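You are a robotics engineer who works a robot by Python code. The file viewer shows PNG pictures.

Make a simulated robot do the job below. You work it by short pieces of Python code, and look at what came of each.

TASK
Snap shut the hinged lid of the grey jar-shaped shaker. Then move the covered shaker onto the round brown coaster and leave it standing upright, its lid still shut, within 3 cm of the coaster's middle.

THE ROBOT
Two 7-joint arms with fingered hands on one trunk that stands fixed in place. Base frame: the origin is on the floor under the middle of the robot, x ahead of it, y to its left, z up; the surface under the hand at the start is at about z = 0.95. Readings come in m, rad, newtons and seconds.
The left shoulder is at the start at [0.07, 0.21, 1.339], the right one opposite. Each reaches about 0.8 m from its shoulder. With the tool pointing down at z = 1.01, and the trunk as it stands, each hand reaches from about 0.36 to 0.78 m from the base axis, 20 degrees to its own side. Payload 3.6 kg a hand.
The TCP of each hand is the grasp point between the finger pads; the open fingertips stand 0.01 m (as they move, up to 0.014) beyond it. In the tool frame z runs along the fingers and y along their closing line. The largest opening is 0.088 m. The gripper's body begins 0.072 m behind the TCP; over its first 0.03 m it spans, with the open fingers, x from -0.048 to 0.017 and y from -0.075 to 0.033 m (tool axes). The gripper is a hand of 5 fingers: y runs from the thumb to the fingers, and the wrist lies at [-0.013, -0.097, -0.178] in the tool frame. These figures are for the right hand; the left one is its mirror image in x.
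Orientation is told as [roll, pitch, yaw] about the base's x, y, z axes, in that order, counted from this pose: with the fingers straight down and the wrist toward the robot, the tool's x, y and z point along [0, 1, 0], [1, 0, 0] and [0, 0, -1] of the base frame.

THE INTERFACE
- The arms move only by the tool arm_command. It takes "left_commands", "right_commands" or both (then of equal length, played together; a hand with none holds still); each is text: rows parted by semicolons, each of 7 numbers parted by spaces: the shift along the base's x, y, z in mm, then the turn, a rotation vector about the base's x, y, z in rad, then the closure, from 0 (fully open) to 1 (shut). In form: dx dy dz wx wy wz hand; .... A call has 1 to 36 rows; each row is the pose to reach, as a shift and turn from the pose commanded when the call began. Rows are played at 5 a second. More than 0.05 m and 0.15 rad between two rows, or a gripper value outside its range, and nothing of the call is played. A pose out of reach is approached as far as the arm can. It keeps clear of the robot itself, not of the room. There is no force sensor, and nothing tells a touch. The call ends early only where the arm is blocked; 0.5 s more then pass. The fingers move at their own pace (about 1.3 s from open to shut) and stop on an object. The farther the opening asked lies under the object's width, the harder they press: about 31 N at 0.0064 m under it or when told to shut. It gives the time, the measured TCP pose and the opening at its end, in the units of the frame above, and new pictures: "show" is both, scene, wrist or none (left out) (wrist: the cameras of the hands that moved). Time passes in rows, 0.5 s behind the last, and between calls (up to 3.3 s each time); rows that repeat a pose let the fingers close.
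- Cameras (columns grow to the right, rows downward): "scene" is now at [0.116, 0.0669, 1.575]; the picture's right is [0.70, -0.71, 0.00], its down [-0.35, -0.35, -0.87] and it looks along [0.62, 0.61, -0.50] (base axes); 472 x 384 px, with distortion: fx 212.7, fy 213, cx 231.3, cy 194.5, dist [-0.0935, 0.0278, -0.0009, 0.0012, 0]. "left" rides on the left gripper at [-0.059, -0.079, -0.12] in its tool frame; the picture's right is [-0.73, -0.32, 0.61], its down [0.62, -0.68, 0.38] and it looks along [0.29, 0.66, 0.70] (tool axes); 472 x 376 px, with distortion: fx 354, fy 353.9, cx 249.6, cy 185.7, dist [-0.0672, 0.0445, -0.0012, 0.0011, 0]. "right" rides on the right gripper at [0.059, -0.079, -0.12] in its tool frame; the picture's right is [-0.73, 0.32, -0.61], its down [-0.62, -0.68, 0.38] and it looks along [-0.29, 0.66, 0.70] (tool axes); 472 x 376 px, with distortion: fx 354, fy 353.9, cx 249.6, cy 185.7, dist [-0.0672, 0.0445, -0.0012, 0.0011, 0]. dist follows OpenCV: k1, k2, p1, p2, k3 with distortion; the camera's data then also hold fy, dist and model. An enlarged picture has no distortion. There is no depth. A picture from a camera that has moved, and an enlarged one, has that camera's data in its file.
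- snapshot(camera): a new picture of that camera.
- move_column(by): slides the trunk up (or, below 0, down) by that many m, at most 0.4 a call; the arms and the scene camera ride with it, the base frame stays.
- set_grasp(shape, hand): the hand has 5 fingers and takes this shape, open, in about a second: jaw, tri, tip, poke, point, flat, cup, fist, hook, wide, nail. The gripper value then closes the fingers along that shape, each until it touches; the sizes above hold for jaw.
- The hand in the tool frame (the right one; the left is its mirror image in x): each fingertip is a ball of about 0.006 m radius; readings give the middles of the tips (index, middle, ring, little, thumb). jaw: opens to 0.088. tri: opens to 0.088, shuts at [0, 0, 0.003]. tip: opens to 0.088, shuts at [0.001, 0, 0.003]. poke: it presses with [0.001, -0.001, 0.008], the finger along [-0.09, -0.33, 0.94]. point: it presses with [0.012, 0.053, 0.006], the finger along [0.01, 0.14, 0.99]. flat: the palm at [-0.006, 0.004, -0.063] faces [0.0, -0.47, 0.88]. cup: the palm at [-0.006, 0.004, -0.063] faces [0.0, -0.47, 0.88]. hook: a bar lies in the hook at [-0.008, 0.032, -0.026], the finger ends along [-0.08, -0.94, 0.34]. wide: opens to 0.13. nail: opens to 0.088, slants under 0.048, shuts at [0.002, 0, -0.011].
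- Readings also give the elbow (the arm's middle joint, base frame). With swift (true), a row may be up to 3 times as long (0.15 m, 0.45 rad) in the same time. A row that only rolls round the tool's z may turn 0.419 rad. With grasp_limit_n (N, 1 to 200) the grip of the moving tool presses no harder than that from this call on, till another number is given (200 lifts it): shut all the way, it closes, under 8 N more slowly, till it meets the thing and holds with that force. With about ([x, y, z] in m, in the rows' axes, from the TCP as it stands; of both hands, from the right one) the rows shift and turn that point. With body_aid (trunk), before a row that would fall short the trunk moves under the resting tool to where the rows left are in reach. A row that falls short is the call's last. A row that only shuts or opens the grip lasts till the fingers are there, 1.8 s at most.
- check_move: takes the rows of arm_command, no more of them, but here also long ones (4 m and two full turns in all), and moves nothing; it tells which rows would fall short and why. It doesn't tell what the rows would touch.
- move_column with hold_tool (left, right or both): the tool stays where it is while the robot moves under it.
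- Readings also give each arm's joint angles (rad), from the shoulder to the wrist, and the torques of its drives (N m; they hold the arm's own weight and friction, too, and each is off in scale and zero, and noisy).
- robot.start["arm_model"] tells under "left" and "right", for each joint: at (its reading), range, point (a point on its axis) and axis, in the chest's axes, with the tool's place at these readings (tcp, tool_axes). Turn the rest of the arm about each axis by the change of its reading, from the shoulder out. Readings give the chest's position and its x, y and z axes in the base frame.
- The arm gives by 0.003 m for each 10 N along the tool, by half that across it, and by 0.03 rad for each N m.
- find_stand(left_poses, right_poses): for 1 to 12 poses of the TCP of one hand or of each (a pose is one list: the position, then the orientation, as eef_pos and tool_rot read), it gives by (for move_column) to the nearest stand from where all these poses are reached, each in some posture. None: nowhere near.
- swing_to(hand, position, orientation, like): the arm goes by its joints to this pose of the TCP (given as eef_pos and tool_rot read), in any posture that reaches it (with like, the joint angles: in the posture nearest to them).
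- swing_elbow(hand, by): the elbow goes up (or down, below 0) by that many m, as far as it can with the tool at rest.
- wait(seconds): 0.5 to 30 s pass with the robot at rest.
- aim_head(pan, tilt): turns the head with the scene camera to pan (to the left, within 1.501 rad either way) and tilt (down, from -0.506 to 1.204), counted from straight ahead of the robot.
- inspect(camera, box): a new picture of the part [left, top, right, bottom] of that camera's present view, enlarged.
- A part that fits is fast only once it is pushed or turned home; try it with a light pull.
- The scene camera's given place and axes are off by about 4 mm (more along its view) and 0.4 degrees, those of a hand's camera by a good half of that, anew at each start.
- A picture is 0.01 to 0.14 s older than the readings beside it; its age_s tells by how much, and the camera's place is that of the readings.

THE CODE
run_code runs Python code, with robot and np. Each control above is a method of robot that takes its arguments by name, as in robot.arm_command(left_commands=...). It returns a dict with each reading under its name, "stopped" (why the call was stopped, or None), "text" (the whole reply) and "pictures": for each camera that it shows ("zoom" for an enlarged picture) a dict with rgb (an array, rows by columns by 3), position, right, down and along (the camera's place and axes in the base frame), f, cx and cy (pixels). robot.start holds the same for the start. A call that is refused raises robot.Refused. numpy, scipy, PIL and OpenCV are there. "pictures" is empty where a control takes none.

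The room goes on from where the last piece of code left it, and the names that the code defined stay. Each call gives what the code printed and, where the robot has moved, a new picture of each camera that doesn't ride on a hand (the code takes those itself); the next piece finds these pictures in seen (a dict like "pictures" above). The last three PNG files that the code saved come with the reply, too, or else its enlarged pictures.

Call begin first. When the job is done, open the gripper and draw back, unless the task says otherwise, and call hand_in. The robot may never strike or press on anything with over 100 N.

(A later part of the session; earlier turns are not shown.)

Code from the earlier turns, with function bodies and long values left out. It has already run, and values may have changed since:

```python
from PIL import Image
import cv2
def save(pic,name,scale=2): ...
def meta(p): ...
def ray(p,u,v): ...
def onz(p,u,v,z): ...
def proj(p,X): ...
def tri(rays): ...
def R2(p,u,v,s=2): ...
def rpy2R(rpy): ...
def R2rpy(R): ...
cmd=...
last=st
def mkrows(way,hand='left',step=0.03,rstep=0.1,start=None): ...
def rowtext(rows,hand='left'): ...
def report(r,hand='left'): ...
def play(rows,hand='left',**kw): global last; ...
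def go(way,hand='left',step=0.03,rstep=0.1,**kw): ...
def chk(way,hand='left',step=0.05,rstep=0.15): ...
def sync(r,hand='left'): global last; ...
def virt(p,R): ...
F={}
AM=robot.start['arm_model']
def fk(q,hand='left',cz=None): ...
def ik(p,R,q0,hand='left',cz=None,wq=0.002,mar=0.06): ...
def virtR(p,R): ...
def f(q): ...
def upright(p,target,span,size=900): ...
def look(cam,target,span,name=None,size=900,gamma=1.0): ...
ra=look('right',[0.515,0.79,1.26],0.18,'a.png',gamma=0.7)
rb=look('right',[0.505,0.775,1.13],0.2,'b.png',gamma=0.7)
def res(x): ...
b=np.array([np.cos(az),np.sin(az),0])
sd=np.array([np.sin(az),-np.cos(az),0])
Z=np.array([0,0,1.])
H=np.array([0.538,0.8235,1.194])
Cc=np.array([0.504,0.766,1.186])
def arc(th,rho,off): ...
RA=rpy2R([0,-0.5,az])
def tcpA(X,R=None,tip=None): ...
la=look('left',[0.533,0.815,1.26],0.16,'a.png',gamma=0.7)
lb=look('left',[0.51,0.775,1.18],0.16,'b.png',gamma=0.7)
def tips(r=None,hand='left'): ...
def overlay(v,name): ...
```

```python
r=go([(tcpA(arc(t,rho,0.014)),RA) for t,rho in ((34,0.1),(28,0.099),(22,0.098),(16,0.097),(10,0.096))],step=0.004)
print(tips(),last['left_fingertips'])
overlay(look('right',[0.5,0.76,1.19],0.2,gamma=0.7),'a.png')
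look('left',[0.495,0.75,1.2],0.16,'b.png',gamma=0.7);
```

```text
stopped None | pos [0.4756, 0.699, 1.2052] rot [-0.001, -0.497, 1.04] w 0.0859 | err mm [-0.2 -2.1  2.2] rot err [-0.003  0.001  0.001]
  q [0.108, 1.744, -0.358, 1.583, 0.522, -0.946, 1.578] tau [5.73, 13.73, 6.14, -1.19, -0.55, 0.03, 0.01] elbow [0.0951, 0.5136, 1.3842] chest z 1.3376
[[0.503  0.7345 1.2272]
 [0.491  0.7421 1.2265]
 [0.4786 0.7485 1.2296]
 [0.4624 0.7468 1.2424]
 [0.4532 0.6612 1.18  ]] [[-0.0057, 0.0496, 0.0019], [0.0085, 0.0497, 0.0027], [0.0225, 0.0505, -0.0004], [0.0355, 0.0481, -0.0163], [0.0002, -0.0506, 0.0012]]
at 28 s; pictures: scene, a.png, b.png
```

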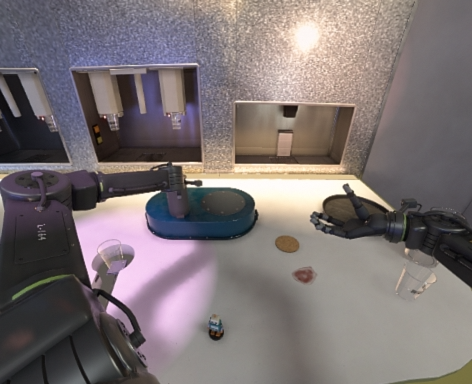

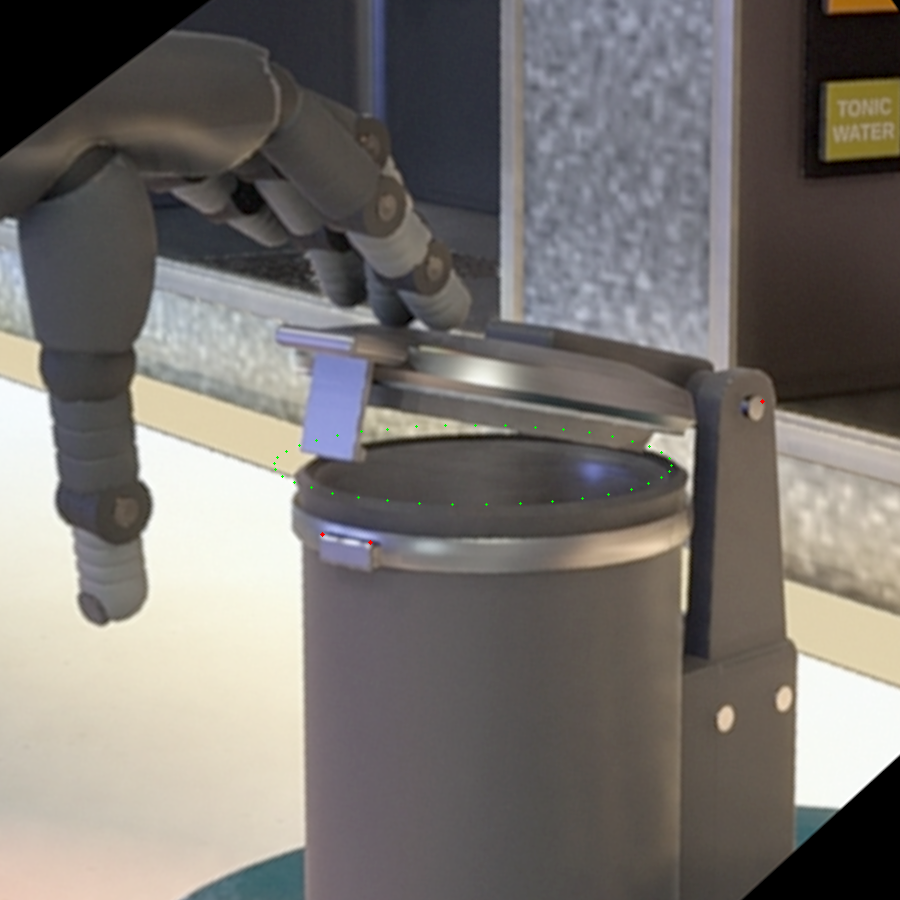

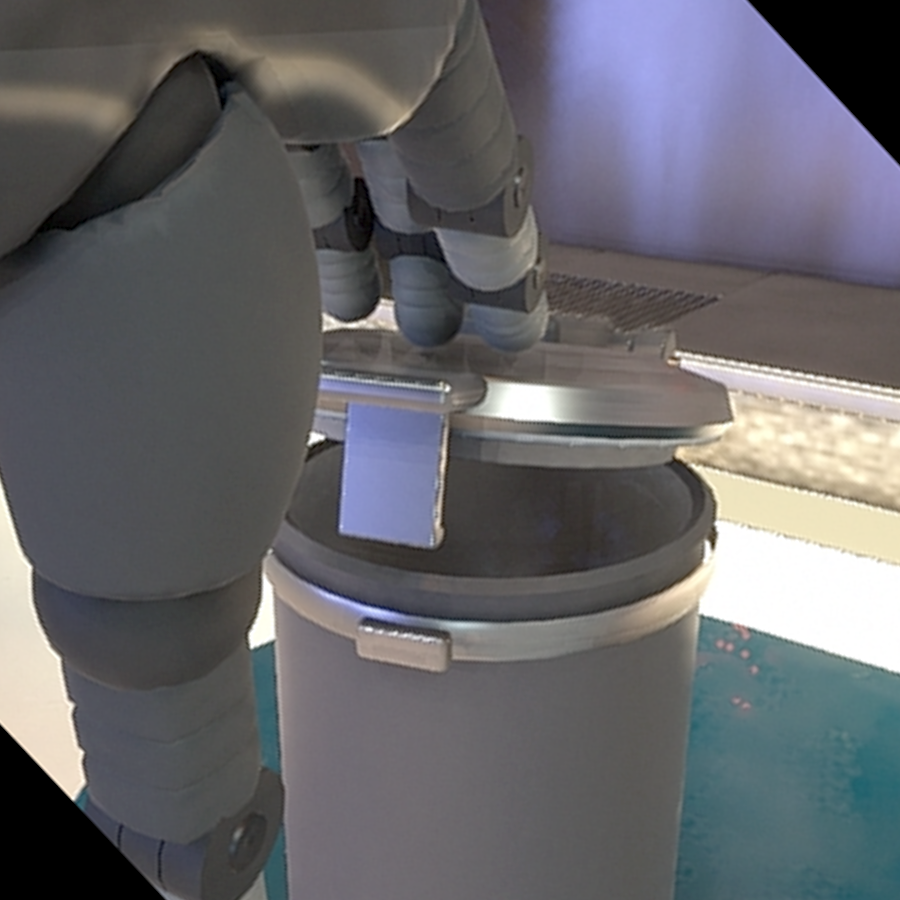

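```python
r=go([(tcpA(arc(t,rho,0.014)),RA) for t,rho in ((5,0.096),(0,0.096))],step=0.003)
print(tips(),last['left_fingertips'])
overlay(look('right',[0.5,0.76,1.19],0.16,gamma=0.7),'a.png')
look('left',[0.49,0.74,1.19],0.12,'b.png',gamma=0.7);
```

```text
stopped None | pos [0.4734, 0.695, 1.1876] rot [-0.001, -0.499, 1.04] w 0.0859 | err mm [-0.4 -2.8  1.1] rot err [-0.001 -0.     0.001]
  q [0.103, 1.723, -0.386, 1.597, 0.473, -0.951, 1.625] tau [4.6, 12.77, 6.1, -1.32, -0.43, 0.0, -0.06] elbow [0.0936, 0.5148, 1.3738] chest z 1.3377
[[0.5008 0.7305 1.2097]
 [0.4891 0.7393 1.2093]
 [0.4764 0.7445 1.2121]
 [0.4602 0.7427 1.2249]
 [0.451  0.6573 1.1623]] [[-0.0057, 0.0496, 0.0019], [0.0089, 0.0509, 0.003], [0.0225, 0.0505, -0.0004], [0.0355, 0.0481, -0.0163], [0.0002, -0.0506, 0.0012]]
at 31 s; pictures: scene, a.png, b.png
```

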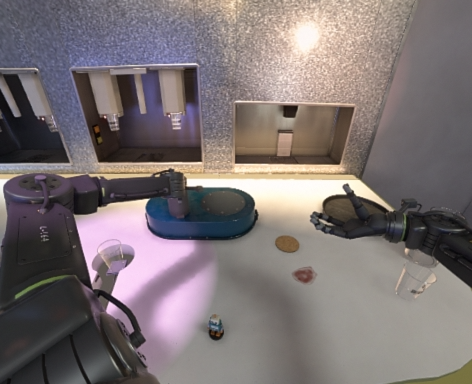

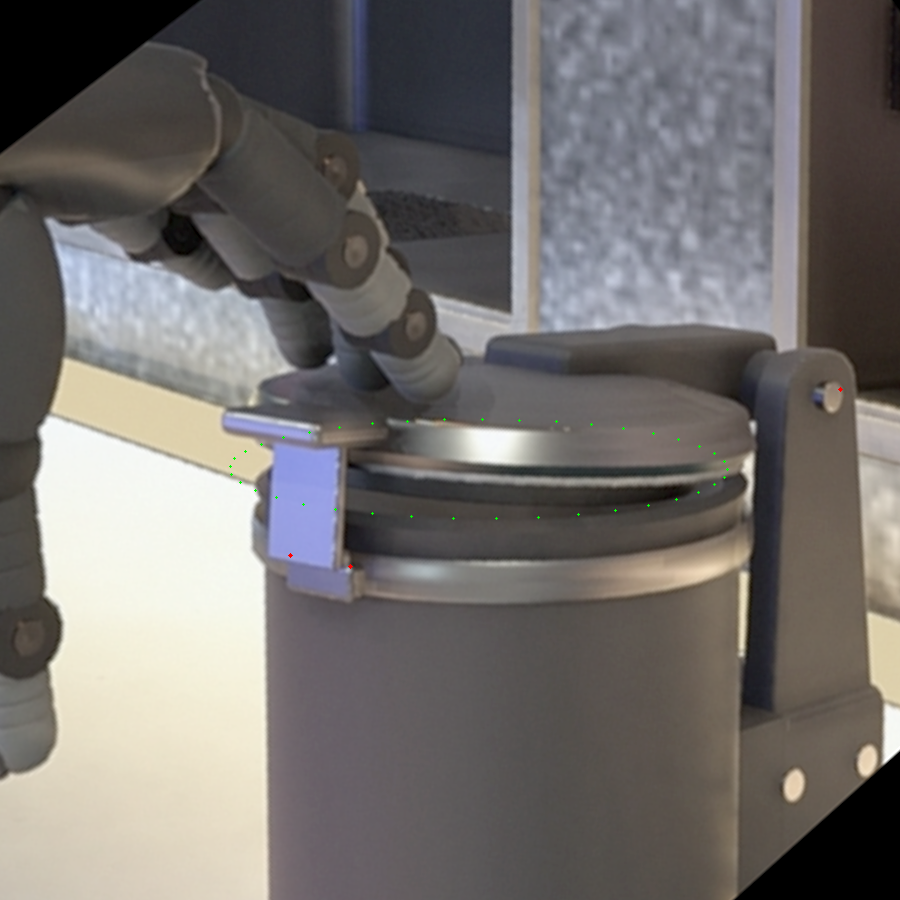

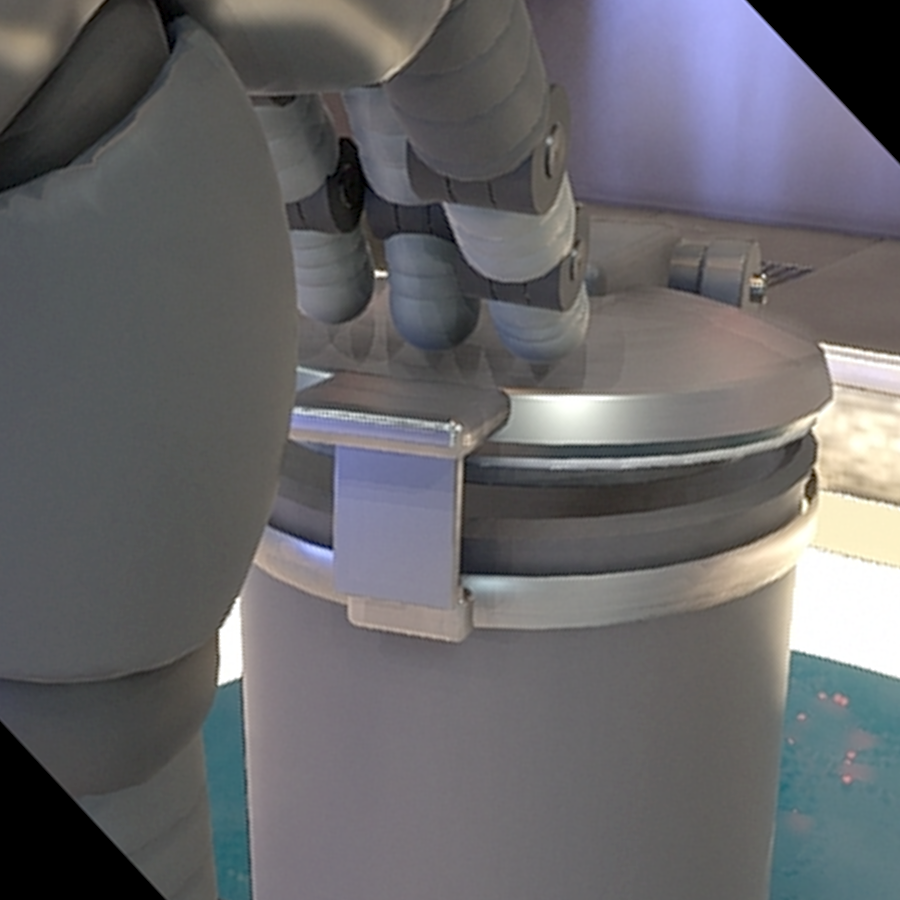

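```python
r=go([(cmd['left'][0]+[0,0,-0.008],RA)],step=0.002)
print(tips(),last['left_fingertips'])
overlay(look('right',[0.5,0.76,1.19],0.16,gamma=0.7),'a.png')
look('left',[0.49,0.74,1.19],0.12,'b.png',gamma=0.7);
```

```text
stopped None | pos [0.4718, 0.6969, 1.1795] rot [0.002, -0.502, 1.04] w 0.0859 | err mm [-2.  -0.9  1. ] rot err [0.003 0.    0.002]
  q [0.099, 1.707, -0.389, 1.592, 0.45, -0.948, 1.635] tau [4.47, 12.43, 5.82, -1.22, -0.17, 0.03, -0.07] elbow [0.0971, 0.5183, 1.3698] chest z 1.3374
[[0.4992 0.7323 1.2017]
 [0.4868 0.7413 1.2013]
 [0.4747 0.7463 1.2042]
 [0.4586 0.7444 1.217 ]
 [0.4495 0.6592 1.1541]] [[-0.0057, 0.0496, 0.0019], [0.0095, 0.0507, 0.003], [0.0225, 0.0505, -0.0004], [0.0355, 0.0481, -0.0163], [0.0002, -0.0506, 0.0012]]
at 32 s; pictures: scene, a.png, b.png
```

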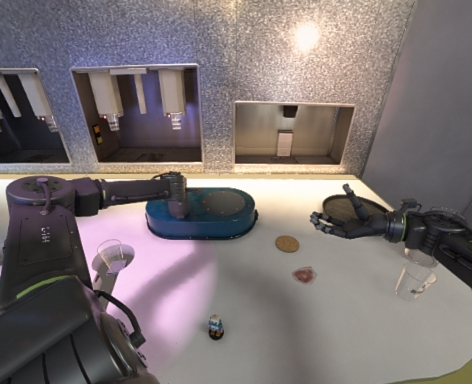

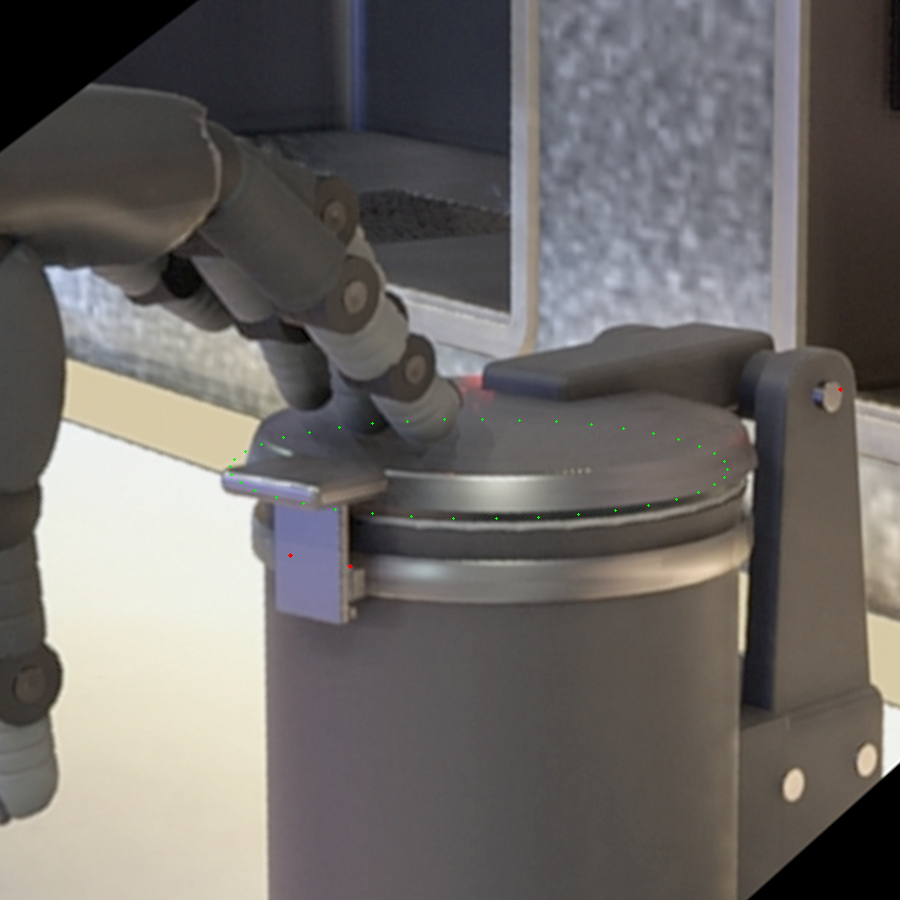

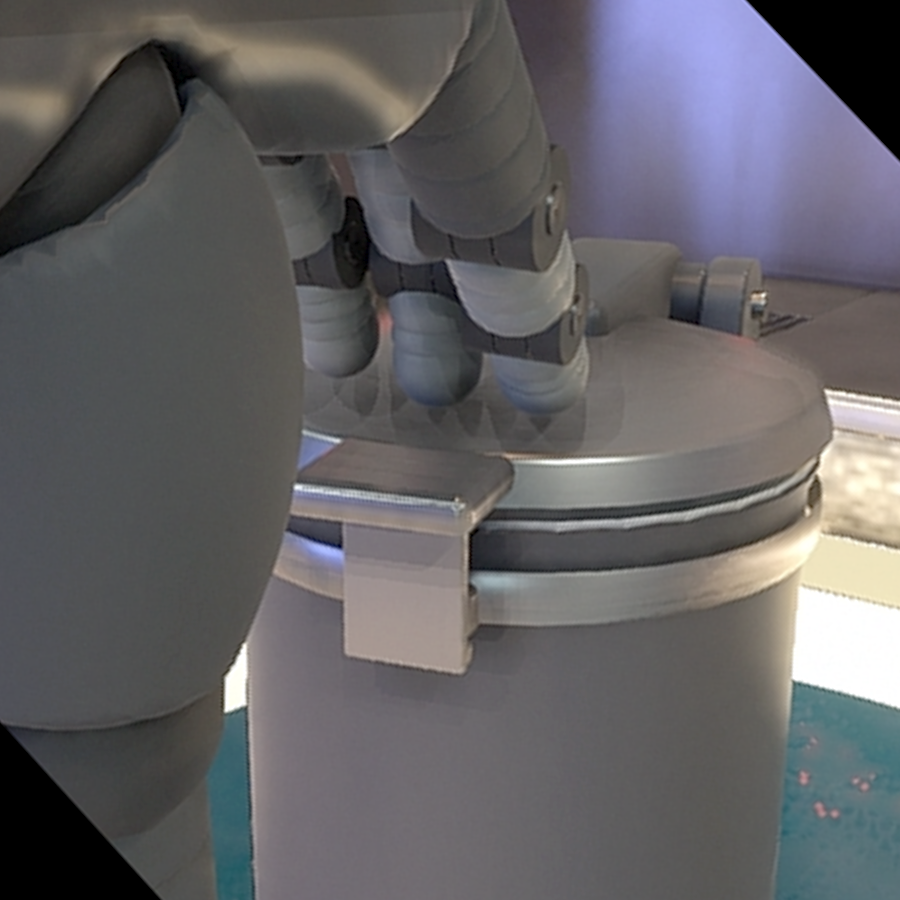

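```python
r=go([(cmd['left'][0]+[0,0,-0.004],RA)],step=0.002)
print(tips(),last['left_fingertips'])
pa=look('right',[0.5,0.76,1.19],0.16,gamma=0.7);overlay(pa,'a.png')
look('left',[0.49,0.74,1.19],0.12,'b.png',gamma=0.7);
```

```text
stopped None | pos [0.4712, 0.6965, 1.1784] rot [0.002, -0.51, 1.041] w 0.086 | err mm [-2.6 -1.3  3.9] rot err [ 0.01  -0.004  0.003]
  q [0.098, 1.702, -0.393, 1.59, 0.436, -0.948, 1.644] tau [3.22, 10.95, 4.24, -1.03, 0.21, 0.09, -0.02] elbow [0.0921, 0.5146, 1.3707] chest z 1.3384
[[0.4985 0.7318 1.2009]
 [0.4875 0.7418 1.2019]
 [0.4739 0.7457 1.2034]
 [0.4578 0.7438 1.2162]
 [0.449  0.659  1.1527]] [[-0.0057, 0.0496, 0.0019], [0.0088, 0.0528, 0.0026], [0.0225, 0.0505, -0.0004], [0.0355, 0.0481, -0.0163], [0.0002, -0.0506, 0.0012]]
at 33 s; pictures: scene, a.png, b.png
```

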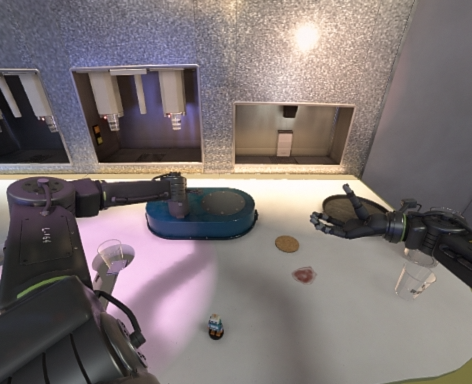

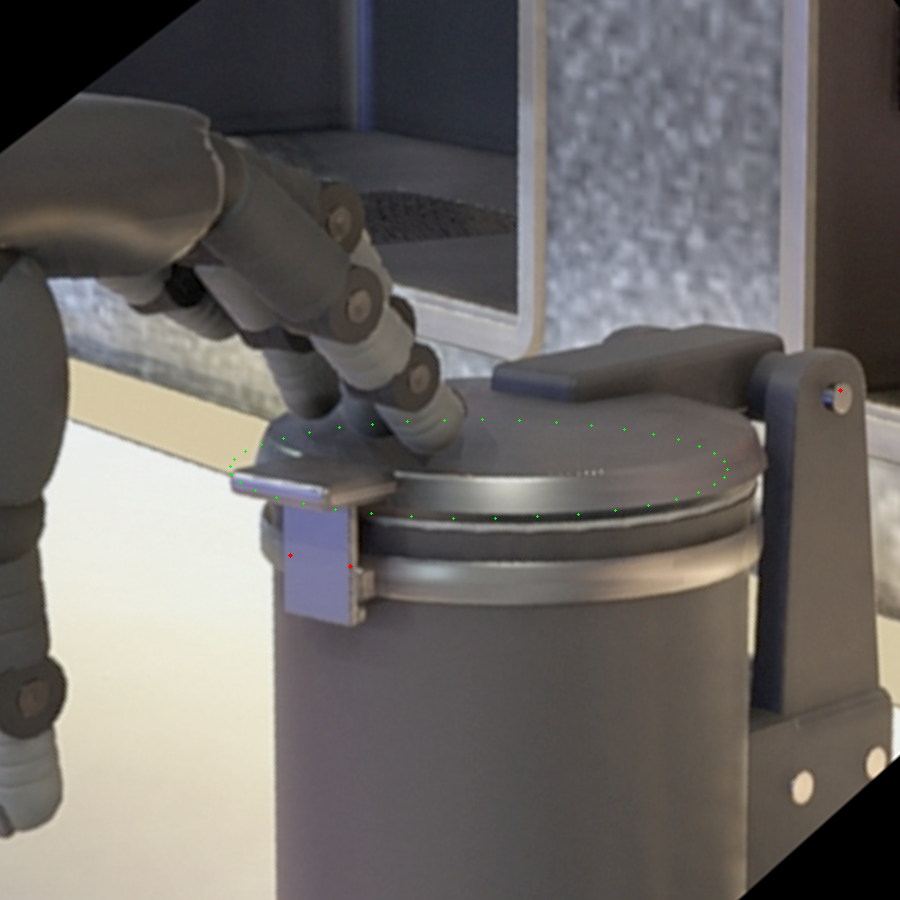

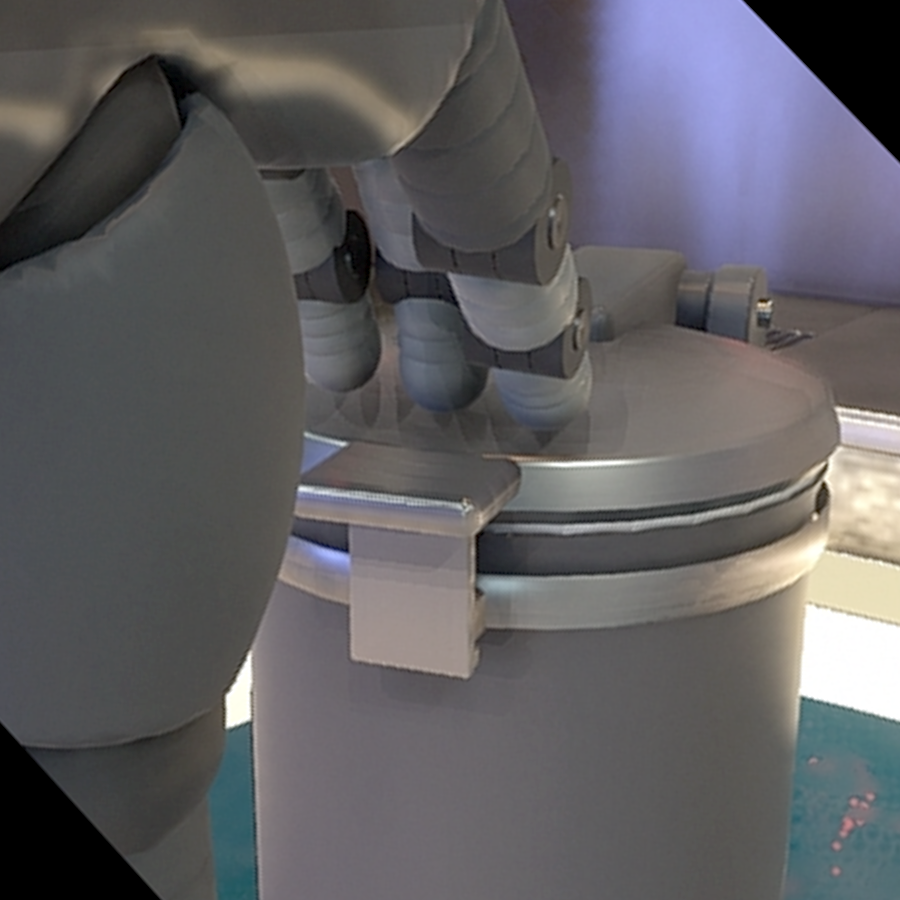

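```python
r=go([(cmd['left'][0]+[0,0,0.012],RA)],step=0.003)
r=go([(cmd['left'][0]+[0,0,0.05]-0.05*b,RA)],step=0.012)
robot.wait(seconds=1.5)
pa=look('right',[0.5,0.76,1.19],0.16,gamma=0.7);overlay(pa,'a.png')
lc=look('left',[0.5,0.76,1.19],0.14,'b.png',gamma=0.7);
sc=look('scene',[0.5,0.76,1.14],0.24,'c.png',gamma=0.7);
```

```text
stopped None | pos [0.4736, 0.6973, 1.1876] rot [0.001, -0.497, 1.041] w 0.0859 | err mm [-0.2 -0.5  1.1] rot err [-0.002  0.002  0.003]
  q [0.108, 1.723, -0.391, 1.597, 0.475, -0.949, 1.623] tau [5.5, 13.41, 6.57, -1.51, -0.53, -0.02, -0.07] elbow [0.0912, 0.5127, 1.3759] chest z 1.3379
stopped None | pos [0.4481, 0.6536, 1.2373] rot [0.0, -0.498, 1.04] w 0.086 | err mm [-0.3 -1.1  0.8] rot err [-0.002  0.001  0.002]
  q [0.232, 1.962, -0.548, 1.843, 0.588, -1.009, 1.758] tau [4.85, 12.85, 6.06, -2.07, -0.52, -0.08, -0.05] elbow [0.0705, 0.4962, 1.4442] chest z 1.3391
at 37 s; pictures: scene, a.png, b.png, c.png
```

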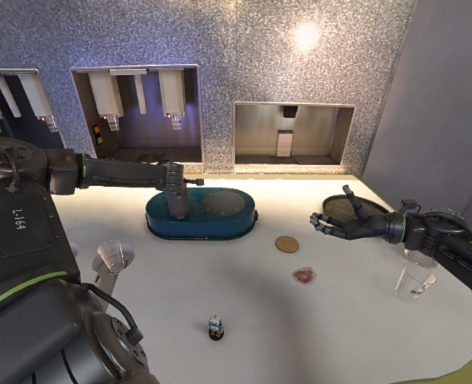

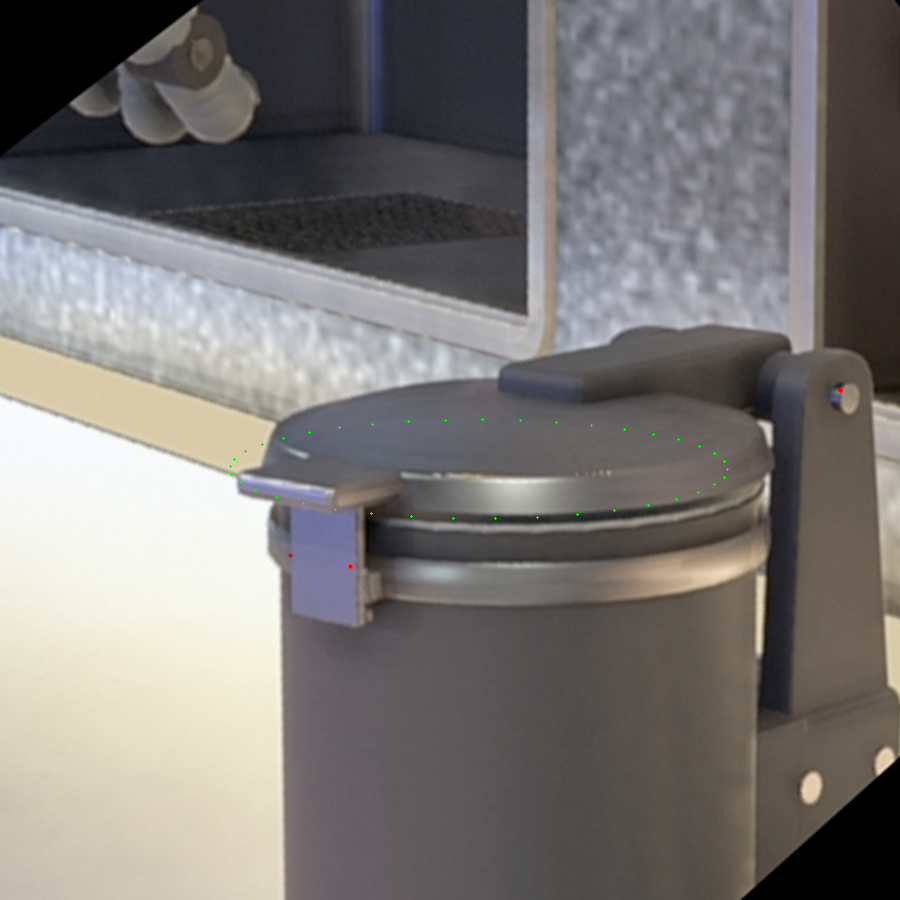

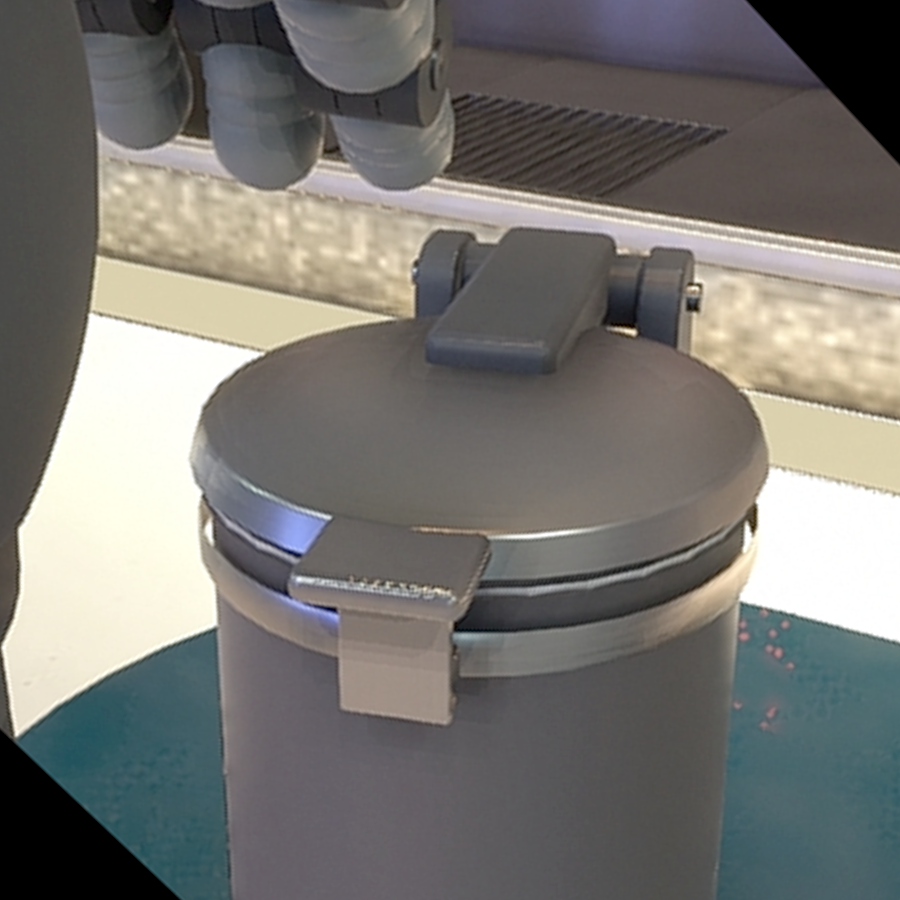

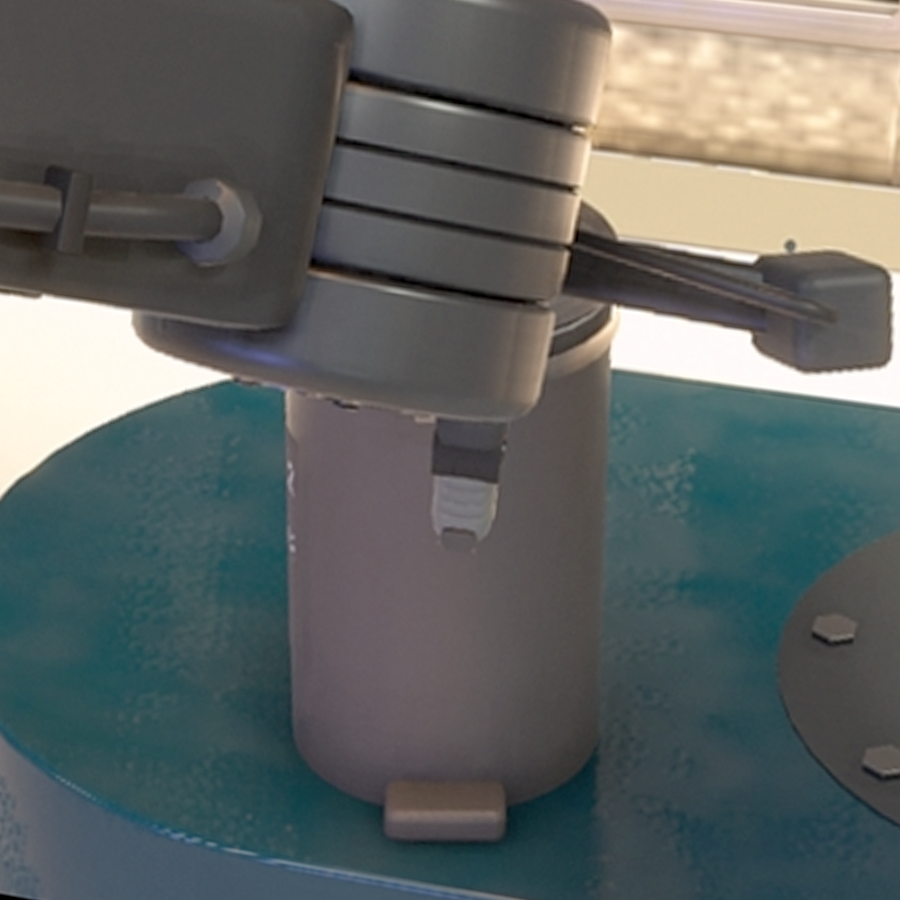

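```python
def Rside(a,tilt):
    z=np.array([np.cos(a)*np.cos(tilt),np.sin(a)*np.cos(tilt),-np.sin(tilt)]);y=np.array([-np.sin(a),np.cos(a),0]);x=np.cross(y,z)
    return np.stack([x,y,z],1)
def dirv(a): return np.array([np.cos(a),np.sin(a),0])
C1=np.array([0.509,0.768,1.134]);K=np.array([0.748,0.366,1.046])
ql=np.array(last['left_joint angles'])
for a in (25,35,45,55):
    ar=np.radians(a);q=ql
    print('a',a)
    for n,p,R in (('pre-high',C1-0.15*dirv(ar)+0.11*Z,Rside(ar,0.14)),('pre',C1-0.13*dirv(ar),Rside(ar,0.14)),('grasp',C1,Rside(ar,0.14)),('mid',np.array([0.65,0.58,1.18]),Rside(ar-0.35,0.14)),('place',K,Rside(ar-0.68,0.14))):
        q,e=ik(p,R,q);print('  ',n,q,round(e*1000,1),'elbow',fk(q)[2][3],'wrist',fk(q)[2][5])
ar=np.radians(40);RG=Rside(ar,0.14)
chk([(cmd['left'][0]-0.03*b+0.02*Z,RA),(C1-0.15*dirv(ar)+0.11*Z,RG),(C1-0.13*dirv(ar),RG),(C1,RG),(C1+0.05*Z,RG),(np.array([0.65,0.58,1.18]),Rside(ar-0.35,0.14)),(K+0.1*Z,Rside(ar-0.68,0.14)),(K,Rside(ar-0.68,0.14))],step=0.1,rstep=0.3);
```

```text
a 25
   pre-high [ 2.1288  2.1074 -2.1312  1.9413 -0.1237 -1.0033  2.942 ] 0.2 elbow [-0.0346  0.4868  1.2543] wrist [0.2528 0.5417 1.2566]
   pre [ 2.7355  2.4231 -2.5056  1.7027 -0.4478 -0.7569  2.7417] 0.1 elbow [0.0069 0.4255 1.1282] wrist [0.271  0.5501 1.1464]
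   grasp [ 2.9071  2.2835 -2.5056  1.443  -0.0273 -0.5247  2.3571] 82.4 elbow [0.0513 0.454  1.1513] wrist [0.2941 0.6147 1.1802]
   mid [ 2.9071  2.3015 -2.5056  1.793   0.5463 -0.6127  1.8303] 160.9 elbow [0.0503 0.4505 1.1471] wrist [0.3131 0.5391 1.2404]
   place [ 2.9071  2.5056 -2.5056  1.8939  1.0983 -0.7598  1.1509] 308.5 elbow [0.0399 0.4067 1.1036] wrist [0.2988 0.5045 1.1984]
a 35
   pre-high [ 2.3626  2.0326 -2.3546  1.9869 -0.1796 -1.3467  2.942 ] 0.2 elbow [0.0038 0.4944 1.2406] wrist [0.296  0.5007 1.2565]
   pre [ 2.4639  2.1953 -2.5056  1.8445 -0.2678 -1.0525  2.942 ] 39.2 elbow [-0.0132  0.4695  1.1957] wrist [0.273  0.5286 1.1811]
   grasp [ 0.327   0.8792  0.0524  1.0512 -0.6185 -0.8448  2.942 ] 0.2 elbow [0.1621 0.4478 1.1641] wrist [0.4191 0.5867 1.1466]
   mid [ 0.5284  0.7101 -0.1645  1.3088 -0.5362 -0.9183  2.6839] 0.0 elbow [0.2157 0.4069 1.1497] wrist [0.5033 0.4405 1.1923]
   place [ 0.6464  0.0453  0.2096  0.8584 -1.5108 -0.3918  2.942 ] 2.9 elbow [0.2792 0.2305 1.1115] wrist [0.5629 0.2821 1.0618]
a 45
   pre-high [ 2.9071  2.3653 -2.5056  2.0266 -0.3753 -1.3537  2.4869] 30.8 elbow [0.0468 0.4378 1.1326] wrist [0.3051 0.4827 1.2627]
   pre [ 2.9071  2.5056 -2.5056  1.8344 -0.3909 -1.0771  2.5055] 56.8 elbow [0.0399 0.4067 1.1036] wrist [0.2984 0.5163 1.1856]
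   grasp [ 2.9071  2.3109 -2.5056  1.5375 -0.1937 -0.766   2.5202] 118.0 elbow [0.0498 0.4487 1.1449] wrist [0.3002 0.5936 1.1885]
   mid [ 2.9071  2.3277 -2.5056  1.8641  0.2911 -0.7473  2.0765] 191.3 elbow [0.0488 0.4454 1.141 ] wrist [0.3115 0.5217 1.245 ]
   place [ 2.9071  2.5056 -2.5056  1.9384  0.8935 -0.786   1.4032] 329.9 elbow [0.0399 0.4067 1.1036] wrist [0.2984 0.4955 1.2078]
a 55
   pre-high [ 2.9071  2.3908 -2.5056  2.0487 -0.408  -1.3537  2.4899] 73.3 elbow [0.0455 0.4325 1.127 ] wrist [0.3024 0.477  1.2597]
   pre [ 2.9071  2.5056 -2.5056  1.8872 -0.3764 -1.1796  2.5061] 93.1 elbow [0.0399 0.4067 1.1036] wrist [0.2988 0.5059 1.197 ]
   grasp [ 2.9071  2.3155 -2.5056  1.5723 -0.2333 -0.8786  2.568 ] 138.6 elbow [0.0495 0.4478 1.1438] wrist [0.3025 0.5862 1.1937]
   mid [ 2.9071  2.333  -2.5056  1.8943  0.2044 -0.8265  2.1678] 209.6 elbow [0.0486 0.4444 1.1398] wrist [0.3109 0.5145 1.2488]
   place [ 2.9071  2.5056 -2.5056  1.9623  0.7949 -0.8156  1.5303] 343.4 elbow [0.0399 0.4067 1.1036] wrist [0.298  0.4906 1.2128]
left hand would fall short: row 8, 9, 10, 11, 12, 13, 14, 15, 16, 17, 18, 19 (row 8: joint 1, 3 at its end (1 is at the shoulder); short by 0.055 m and 0.0 rad; another posture of the arm reaches the last pose; with body_aid the robot looks for a place from which the rows are in reach)
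left fingertips at the last pose, as now bent (base frame): [[0.749, 0.415, 1.051], [0.748, 0.415, 1.037], [0.743, 0.415, 1.024], [0.726, 0.413, 1.013], [0.749, 0.315, 1.046]]
at 37 s; pictures: scene
```

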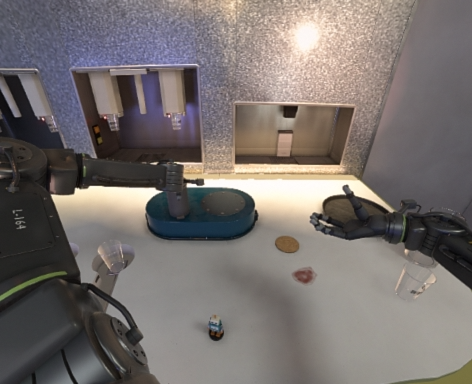

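```python
rgL=np.array(AM['left']['range'])
rng=np.random.default_rng(0)
def sols(p,R,n=25,cz=None):
    out=[]
    for i in range(n):
        q,e=ik(p,R,rng.uniform(rgL[:,0],rgL[:,1]),wq=0.0005,cz=cz)
        if e<0.001: out.append(q)
    return out
def marg(q): return np.minimum(q-rgL[:,0],rgL[:,1]-q).min()
import time;t=time.time()
ar=np.radians(35)
for n,p,R in (('grasp',C1,Rside(ar,0.14)),('place',K,Rside(ar-0.68,0.14))):
    print(n)
    for q in sorted(sols(p,R),key=lambda q:-marg(q)): print('  ',q.round(2),round(marg(q),2),fk(q)[2][3].round(3))
print(time.time()-t)
```

```text
grasp
   [ 0.86  0.28  1.26  1.05 -1.12 -0.16  1.88] 0.68 [0.295 0.322 1.158]
   [ 0.86  0.28  1.27  1.05  2.02  0.16 -1.27] 0.68 [0.296 0.322 1.158]
   [ 0.98  0.25  1.44  1.05 -0.53 -0.06  1.07] 0.65 [0.315 0.315 1.18 ]
   [ 0.46  0.57  0.56  1.05  2.22  0.6  -0.57] 0.64 [0.204 0.389 1.125]
   [ 0.44  0.59  0.53  1.05  2.24  0.62 -0.54] 0.63 [0.201 0.393 1.126]
   [ 0.43  0.6   0.5   1.05 -0.89 -0.63  2.62] 0.39 [0.198 0.396 1.127]
   [ 1.08  0.25  1.6   1.05 -2.26  0.08  2.63] 0.37 [0.328 0.314 1.202]
   [ 1.13  1.27 -1.67  1.05 -0.04 -1.03 -2.69] 0.31 [0.179 0.495 1.286]
   [ 0.88  1.26 -1.29  1.05 -0.12 -1.02 -2.78] 0.22 [0.17  0.494 1.268]
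   [ 0.35  0.76  0.25  1.05 -0.74 -0.76  2.8 ] 0.2 [0.174 0.426 1.144]
   [ 1.59  0.47  2.4   1.05  0.94 -0.58 -1.57] 0.17 [0.338 0.366 1.321]
   [ 0.99  0.25  1.45  1.05  2.71  0.06 -2.18] 0.15 [0.316 0.315 1.182]
   [ 1.63  0.52  2.49  1.05 -2.25  0.64  1.5 ] 0.07 [0.331 0.377 1.331]
   [ 0.33  0.88  0.06  1.05 -0.62 -0.84  2.94] 0.06 [0.162 0.447 1.164]
   [ 0.45  1.14 -0.53  1.05  2.8   0.97  0.12] 0.06 [0.156 0.483 1.222]
   [ 0.33  0.88  0.06  1.05 -0.62 -0.84  2.94] 0.06 [0.162 0.447 1.164]
place
   [ 0.76  0.41 -0.74  0.83  2.27  0.77  0.12] 0.59 [0.286 0.315 1.143]
   [ 0.65  0.13  0.01  0.83  1.74  0.48 -0.1 ] 0.53 [0.278 0.251 1.113]
   [ 0.77 -0.16  0.79  0.83  0.55  0.17  0.34] 0.24 [0.3   0.181 1.133]
   [ 0.83 -0.21  0.97  0.83 -0.08  0.15  0.8 ] 0.19 [0.308 0.17  1.144]
   [ 0.84 -0.22  1.01  0.83 -0.25  0.15  0.93] 0.18 [0.31  0.167 1.147]
   [ 1.03  0.53 -1.5   0.83  2.71  0.94  0.42] 0.16 [0.312 0.34  1.196]
   [ 0.89 -0.25  1.15  0.83 -0.67  0.18  1.23] 0.16 [0.316 0.162 1.157]
   [ 1.03 -0.28  1.5   0.83  1.83 -0.3  -1.58] 0.12 [0.332 0.154 1.184]
   [ 1.06  0.53 -1.59  0.83  2.75  0.96  0.45] 0.11 [0.316 0.34  1.202]
9.721590042114258
at 37 s; pictures: none, as the robot has not moved
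```

```python
r=go([(cmd['left'][0]-0.04*b+0.15*Z,RA)],step=0.03)
ql=np.array(last['left_joint angles'])
ar=np.radians(35);RG=Rside(ar,0.14)
q=np.array([0.35,0.8,0.2,1.05,2.4,0.8,-0.3])
for n,p,R in (('grasp',C1,RG),('pre',C1-0.12*dirv(ar),RG),('pre-high',C1-0.12*dirv(ar)+0.11*Z,RG),('top',C1-0.12*dirv(ar)+0.27*Z,RG)):
    q,e=ik(p,R,q);print('  ',n,p,q,round(e*1000,1),'elbow',fk(q)[2][3],'wrist',fk(q)[2][5])
qt=q;pt=p
for t in np.linspace(0,1,11):
    a,B,pts,_=fk(ql+(qt-ql)*t);print(round(t,1),a,pts[3],pts[5])
```

```text
stopped None | pos [0.4268, 0.6216, 1.3862] rot [0.002, -0.497, 1.039] w 0.086 | err mm [-1.3  1.4 -0.3] rot err [-0.002  0.003  0.001]
  q [0.34, 2.241, -0.372, 1.868, 1.031, -1.047, 1.475] tau [3.68, 11.04, 5.56, -3.28, -0.61, 0.04, 0.01] elbow [0.0355, 0.4572, 1.52] chest z 1.3393
   grasp [0.509 0.768 1.134] [ 0.3478  0.7877  0.2024  1.046   2.4293  0.782  -0.3007] 0.0 elbow [0.1708 0.4317 1.1492] wrist [0.419  0.5867 1.1464]
   pre [0.4107 0.6992 1.134 ] [-0.1745  0.6362  0.5225  1.692   2.5348  0.9761 -0.454 ] 0.0 elbow [0.055  0.4041 1.1003] wrist [0.3207 0.5179 1.1463]
   pre-high [0.4107 0.6992 1.244 ] [-0.1456  0.7952  0.6162  1.8605  2.7878  1.1789 -0.6823] 0.0 elbow [0.0657 0.441  1.1351] wrist [0.3207 0.5179 1.2563]
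   top [0.4107 0.6992 1.404 ] [ 0.5595  0.7061  0.6483  1.8657  2.8023  1.3314 -1.4066] 0.1 elbow [0.2091 0.4226 1.1631] wrist [0.3207 0.5178 1.4163]
0.0 [0.4249 0.6176 1.3883] [0.037  0.4573 1.52  ] [0.3281 0.4771 1.498 ]
0.1 [0.4861 0.5392 1.3722] [0.0471 0.4809 1.4845] [0.3394 0.4689 1.4932]
0.2 [0.5262 0.4603 1.398 ] [0.0596 0.4988 1.4467] [0.3464 0.4623 1.4918]
0.3 [0.5407 0.4007 1.4575] [0.0743 0.5107 1.4075] [0.3495 0.4587 1.4922]
0.4 [0.5296 0.3764 1.5342] [0.0908 0.5165 1.3678] [0.349  0.4589 1.4929]
0.5 [0.4987 0.395  1.6066] [0.1091 0.516  1.3284] [0.3458 0.463  1.492 ]
0.6 [0.458  0.4534 1.6524] [0.1286 0.5091 1.29  ] [0.3407 0.4709 1.4879]
0.7 [0.4205 0.5369 1.6545] [0.1488 0.4961 1.2537] [0.3347 0.4817 1.4792]
0.8 [0.3974 0.6218 1.6067] [0.1694 0.4771 1.2199] [0.3288 0.4942 1.4647]
0.9 [0.3948 0.6824 1.5166] [0.1897 0.4525 1.1895] [0.3239 0.5069 1.4438]
1.0 [0.4107 0.6992 1.404 ] [0.2091 0.4226 1.1631] [0.3207 0.5178 1.4163]
at 39 s; pictures: scene
```

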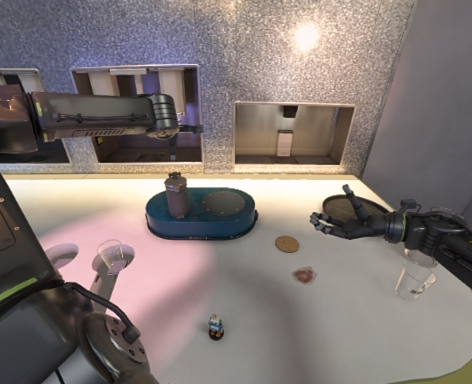

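```python
best=[]
for a in (5,15,25):
  for tilt in (0.14,0.35,0.5):
    for p in (np.array([0.47,0.60,1.36]),np.array([0.5,0.55,1.34])):
      for seed in ([0.35,1.2,0.0,1.5,2.4,0.8,-0.3],[0.35,1.7,-0.5,1.7,2.6,0.8,0.0]):
        q,e=ik(p,Rside(np.radians(a),tilt),np.array(seed),mar=0.15)
        if e>0.001: continue
        path=np.array([fk(ql+(q-ql)*t)[0] for t in np.linspace(0,1,11)])
        dev=np.linalg.norm(path-(path[0]+np.linspace(0,1,11)[:,None]*(path[-1]-path[0])),axis=1).max()
        best.append((dev,a,tilt,p,q,path[:,2].min(),fk(q)[2][3]))
for x in sorted(best,key=lambda x:x[0])[:12]: print(x)
```

```text
(np.float64(0.3030524067795204), 25, 0.14, array([0.5 , 0.55, 1.34]), array([ 0.5683,  0.2449,  0.4655,  2.0707,  2.5393,  1.2637, -1.449 ]), np.float64(1.3399488870385283), array([0.2519, 0.2973, 1.1048]))
(np.float64(0.30309153436325414), 25, 0.14, array([0.5 , 0.55, 1.34]), array([ 0.5688,  0.2444,  0.4658,  2.0707,  2.5391,  1.2637, -1.4498]), np.float64(1.3399627346684302), array([0.252 , 0.2971, 1.1048]))
(np.float64(0.3270277294253158), 25, 0.14, array([0.47, 0.6 , 1.36]), array([ 0.6026,  0.3401,  0.602 ,  2.0503,  2.7017,  1.2637, -1.5678]), np.float64(1.357320162556263), array([0.2521, 0.3281, 1.1188]))
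(np.float64(0.3278570577236256), 25, 0.35, array([0.5 , 0.55, 1.34]), array([ 0.8649, -0.0145,  0.646 ,  2.0306,  2.387 ,  1.2637, -1.9151]), np.float64(1.3399640778009274), array([0.3203, 0.2233, 1.1574]))
(np.float64(0.3451960188123804), 25, 0.5, array([0.5 , 0.55, 1.34]), array([ 1.0503, -0.1161,  0.7497,  1.9742,  2.2318,  1.2637, -2.1216]), np.float64(1.33997066607664), array([0.3486, 0.1944, 1.2046]))
(np.float64(0.35013279203373604), 15, 0.35, array([0.5 , 0.55, 1.34]), array([ 0.9501, -0.0609,  0.7983,  2.0722,  2.6038,  1.2637, -2.2082]), np.float64(1.3399494496373314), array([0.3336, 0.2124, 1.1766]))
(np.float64(0.3586043195321906), 25, 0.35, array([0.47, 0.6 , 1.36]), array([ 0.9789,  0.0673,  0.783 ,  2.0025,  2.4904,  1.2637, -2.096 ]), np.float64(1.359963856504657), array([0.336 , 0.2514, 1.1859]))
(np.float64(0.37282395628256787), 15, 0.5, array([0.5 , 0.55, 1.34]), array([ 1.1518, -0.1512,  0.8979,  2.0184,  2.4113,  1.2637, -2.4198]), np.float64(1.339967731851748), array([0.3592, 0.1866, 1.2306]))
(np.float64(0.37610763575504974), 25, 0.5, array([0.47, 0.6 , 1.36]), array([ 1.1688, -0.0136,  0.8634,  1.9414,  2.3092,  1.2637, -2.2902]), np.float64(1.3599742954493506), array([0.3617, 0.2282, 1.2361]))
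(np.float64(0.3934271961187137), 15, 0.35, array([0.47, 0.6 , 1.36]), array([ 1.1549, -0.0062,  0.9831,  2.0219,  2.6521,  1.2637, -2.4669]), np.float64(1.3599592148356474), array([0.359 , 0.2326, 1.2296]))
(np.float64(0.4121873273875866), 15, 0.5, array([0.47, 0.6 , 1.36]), array([ 1.3244, -0.0523,  1.036 ,  1.9648,  2.4429,  1.2637, -2.6204]), np.float64(1.3599782666332798), array([0.3738, 0.2192, 1.2781]))
(np.float64(0.4136747036919687), 5, 0.35, array([0.5 , 0.55, 1.34]), array([ 1.2804, -0.1965,  1.137 ,  2.0755,  2.7123,  1.2445, -2.7338]), np.float64(1.3401991796109085), array([0.3685, 0.1763, 1.2629]))
at 39 s; pictures: none, as the robot has not moved
```

```python
for qm in ([0.34,1.9,-0.3,1.6,2.5,0.3,-0.1],[0.34,1.6,-0.1,1.5,2.5,0.35,-0.2],[0.3,1.5,-0.1,1.55,2.5,0.45,-0.3],[0.3,1.7,-0.3,1.55,2.5,0.5,-0.1]):
    qm=np.array(qm);path=np.array([fk(ql+(qm-ql)*t)[0] for t in np.linspace(0,1,11)])
    dev=np.linalg.norm(path-(path[0]+np.linspace(0,1,11)[:,None]*(path[-1]-path[0])),axis=1).max()
    p,R,pts,_=fk(qm);print(qm,'tcp',p,'rpy',R2rpy(R),'z',R[:,2],'x',R[:,0],'dev',dev,'minz',path[:,2].min(),'elbow',pts[3],'wrist',pts[5])
print(R2rpy(RG))
```

```text
[ 0.34  1.9  -0.3   1.6   2.5   0.3  -0.1 ] tcp [0.5536 0.5738 1.4948] rpy [-1.0805 -0.9689  1.0725] z [ 0.9604 -0.0806 -0.2666] x [-0.0661  0.8638 -0.4995] dev 0.10541551607305875 minz 1.3596952879275528 elbow [0.0679 0.5034 1.4342] wrist [0.3559 0.5507 1.4561]
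[ 0.34  1.6  -0.1   1.5   2.5   0.35 -0.2 ] tcp [0.5607 0.6087 1.4992] rpy [-1.5237 -0.8454  1.4608] z [ 0.9967 -0.0747 -0.0312] x [ 0.0353  0.748  -0.6627] dev 0.13087254155063685 minz 1.360713793107492 elbow [0.0972 0.517  1.3544] wrist [0.377  0.5675 1.4239]
[ 0.3   1.5  -0.1   1.55  2.5   0.45 -0.3 ] tcp [0.5754 0.5991 1.4506] rpy [-1.5013 -0.8282  1.4857] z [ 0.9983 -0.0339 -0.0469] x [-0.0067  0.7382 -0.6745] dev 0.13987954578119904 minz 1.350434234833642 elbow [0.1068 0.5161 1.3241] wrist [0.3923 0.5491 1.3791]
[ 0.3   1.7  -0.3   1.55  2.5   0.5  -0.1 ] tcp [0.5657 0.6158 1.4368] rpy [-1.3628 -0.8338  1.4126] z [ 0.9903 -0.0032 -0.1388] x [-0.0897  0.748  -0.6576] dev 0.12500919198700658 minz 1.34645847744514 elbow [0.0894 0.5156 1.3769] wrist [0.3783 0.5615 1.3814]
[-1.4308 -0.      2.1817]
at 39 s; pictures: none, as the robot has not moved
```

```python
qm=np.array([0.3,1.5,-0.1,1.55,2.5,0.45,-0.3]);p,R,_,_=fk(qm)
try:
    r=robot.swing_to(hand='left',position=[float(x) for x in p],orientation=[float(x) for x in R2rpy(R)],like=[float(x) for x in qm])
    sync(r);report(r)
    ar=np.radians(35);RG=Rside(ar,0.14)
    chk([(np.array([0.45,0.68,1.33]),Rside(np.radians(25),0.14)),(C1-0.12*dirv(ar)+0.11*Z,RG),(C1-0.12*dirv(ar),RG),(C1,RG),(C1+0.05*Z,RG),(np.array([0.65,0.58,1.18]),Rside(ar-0.35,0.14)),(K+0.1*Z,Rside(ar-0.68,0.14)),(K,Rside(ar-0.68,0.14))],step=0.1,rstep=0.3);
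except robot.Refused as e: print('refused',e)
```

```text
refused it found no way there; nothing moved
at 39 s; pictures: scene
```

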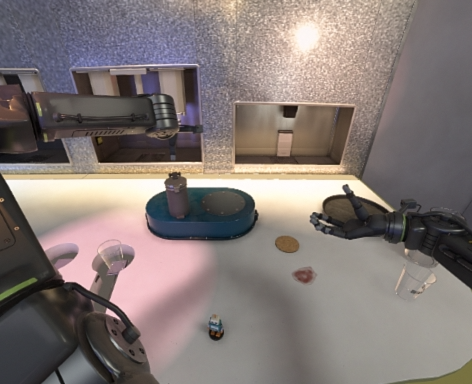

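```python
qs=np.array([0.34,1.9,-0.3,1.65,1.2,-0.12,1.3]);p,R,pts,_=fk(qs);print(p,R2rpy(R),pts[3],pts[5])
c=chk([(p,R)])
if 'every row' in c['text']: r=go([(p,R)],rstep=0.1)
```

```text
[0.5586 0.5289 1.422 ] [-0.8158 -0.6593  0.7184] [0.0679 0.5034 1.4342] [0.3581 0.537  1.4516]
every row is in reach
left fingertips at the last pose, as now bent (base frame): [[0.59, 0.549, 1.455], [0.589, 0.56, 1.446], [0.585, 0.572, 1.44], [0.57, 0.586, 1.44], [0.529, 0.502, 1.391]]
stopped None | pos [0.557, 0.5283, 1.4229] rot [-0.812, -0.66, 0.717] w 0.086 | err mm [-1.6 -0.6  0.9] rot err [0.003 0.002 0.001]
  q [0.421, 1.857, -0.312, 1.667, 1.262, -0.188, 1.19] tau [5.24, 11.37, 6.59, -1.76, -0.13, 0.66, -0.01] elbow [0.0608, 0.5077, 1.4222] chest z 1.3372
at 42 s; pictures: scene
```

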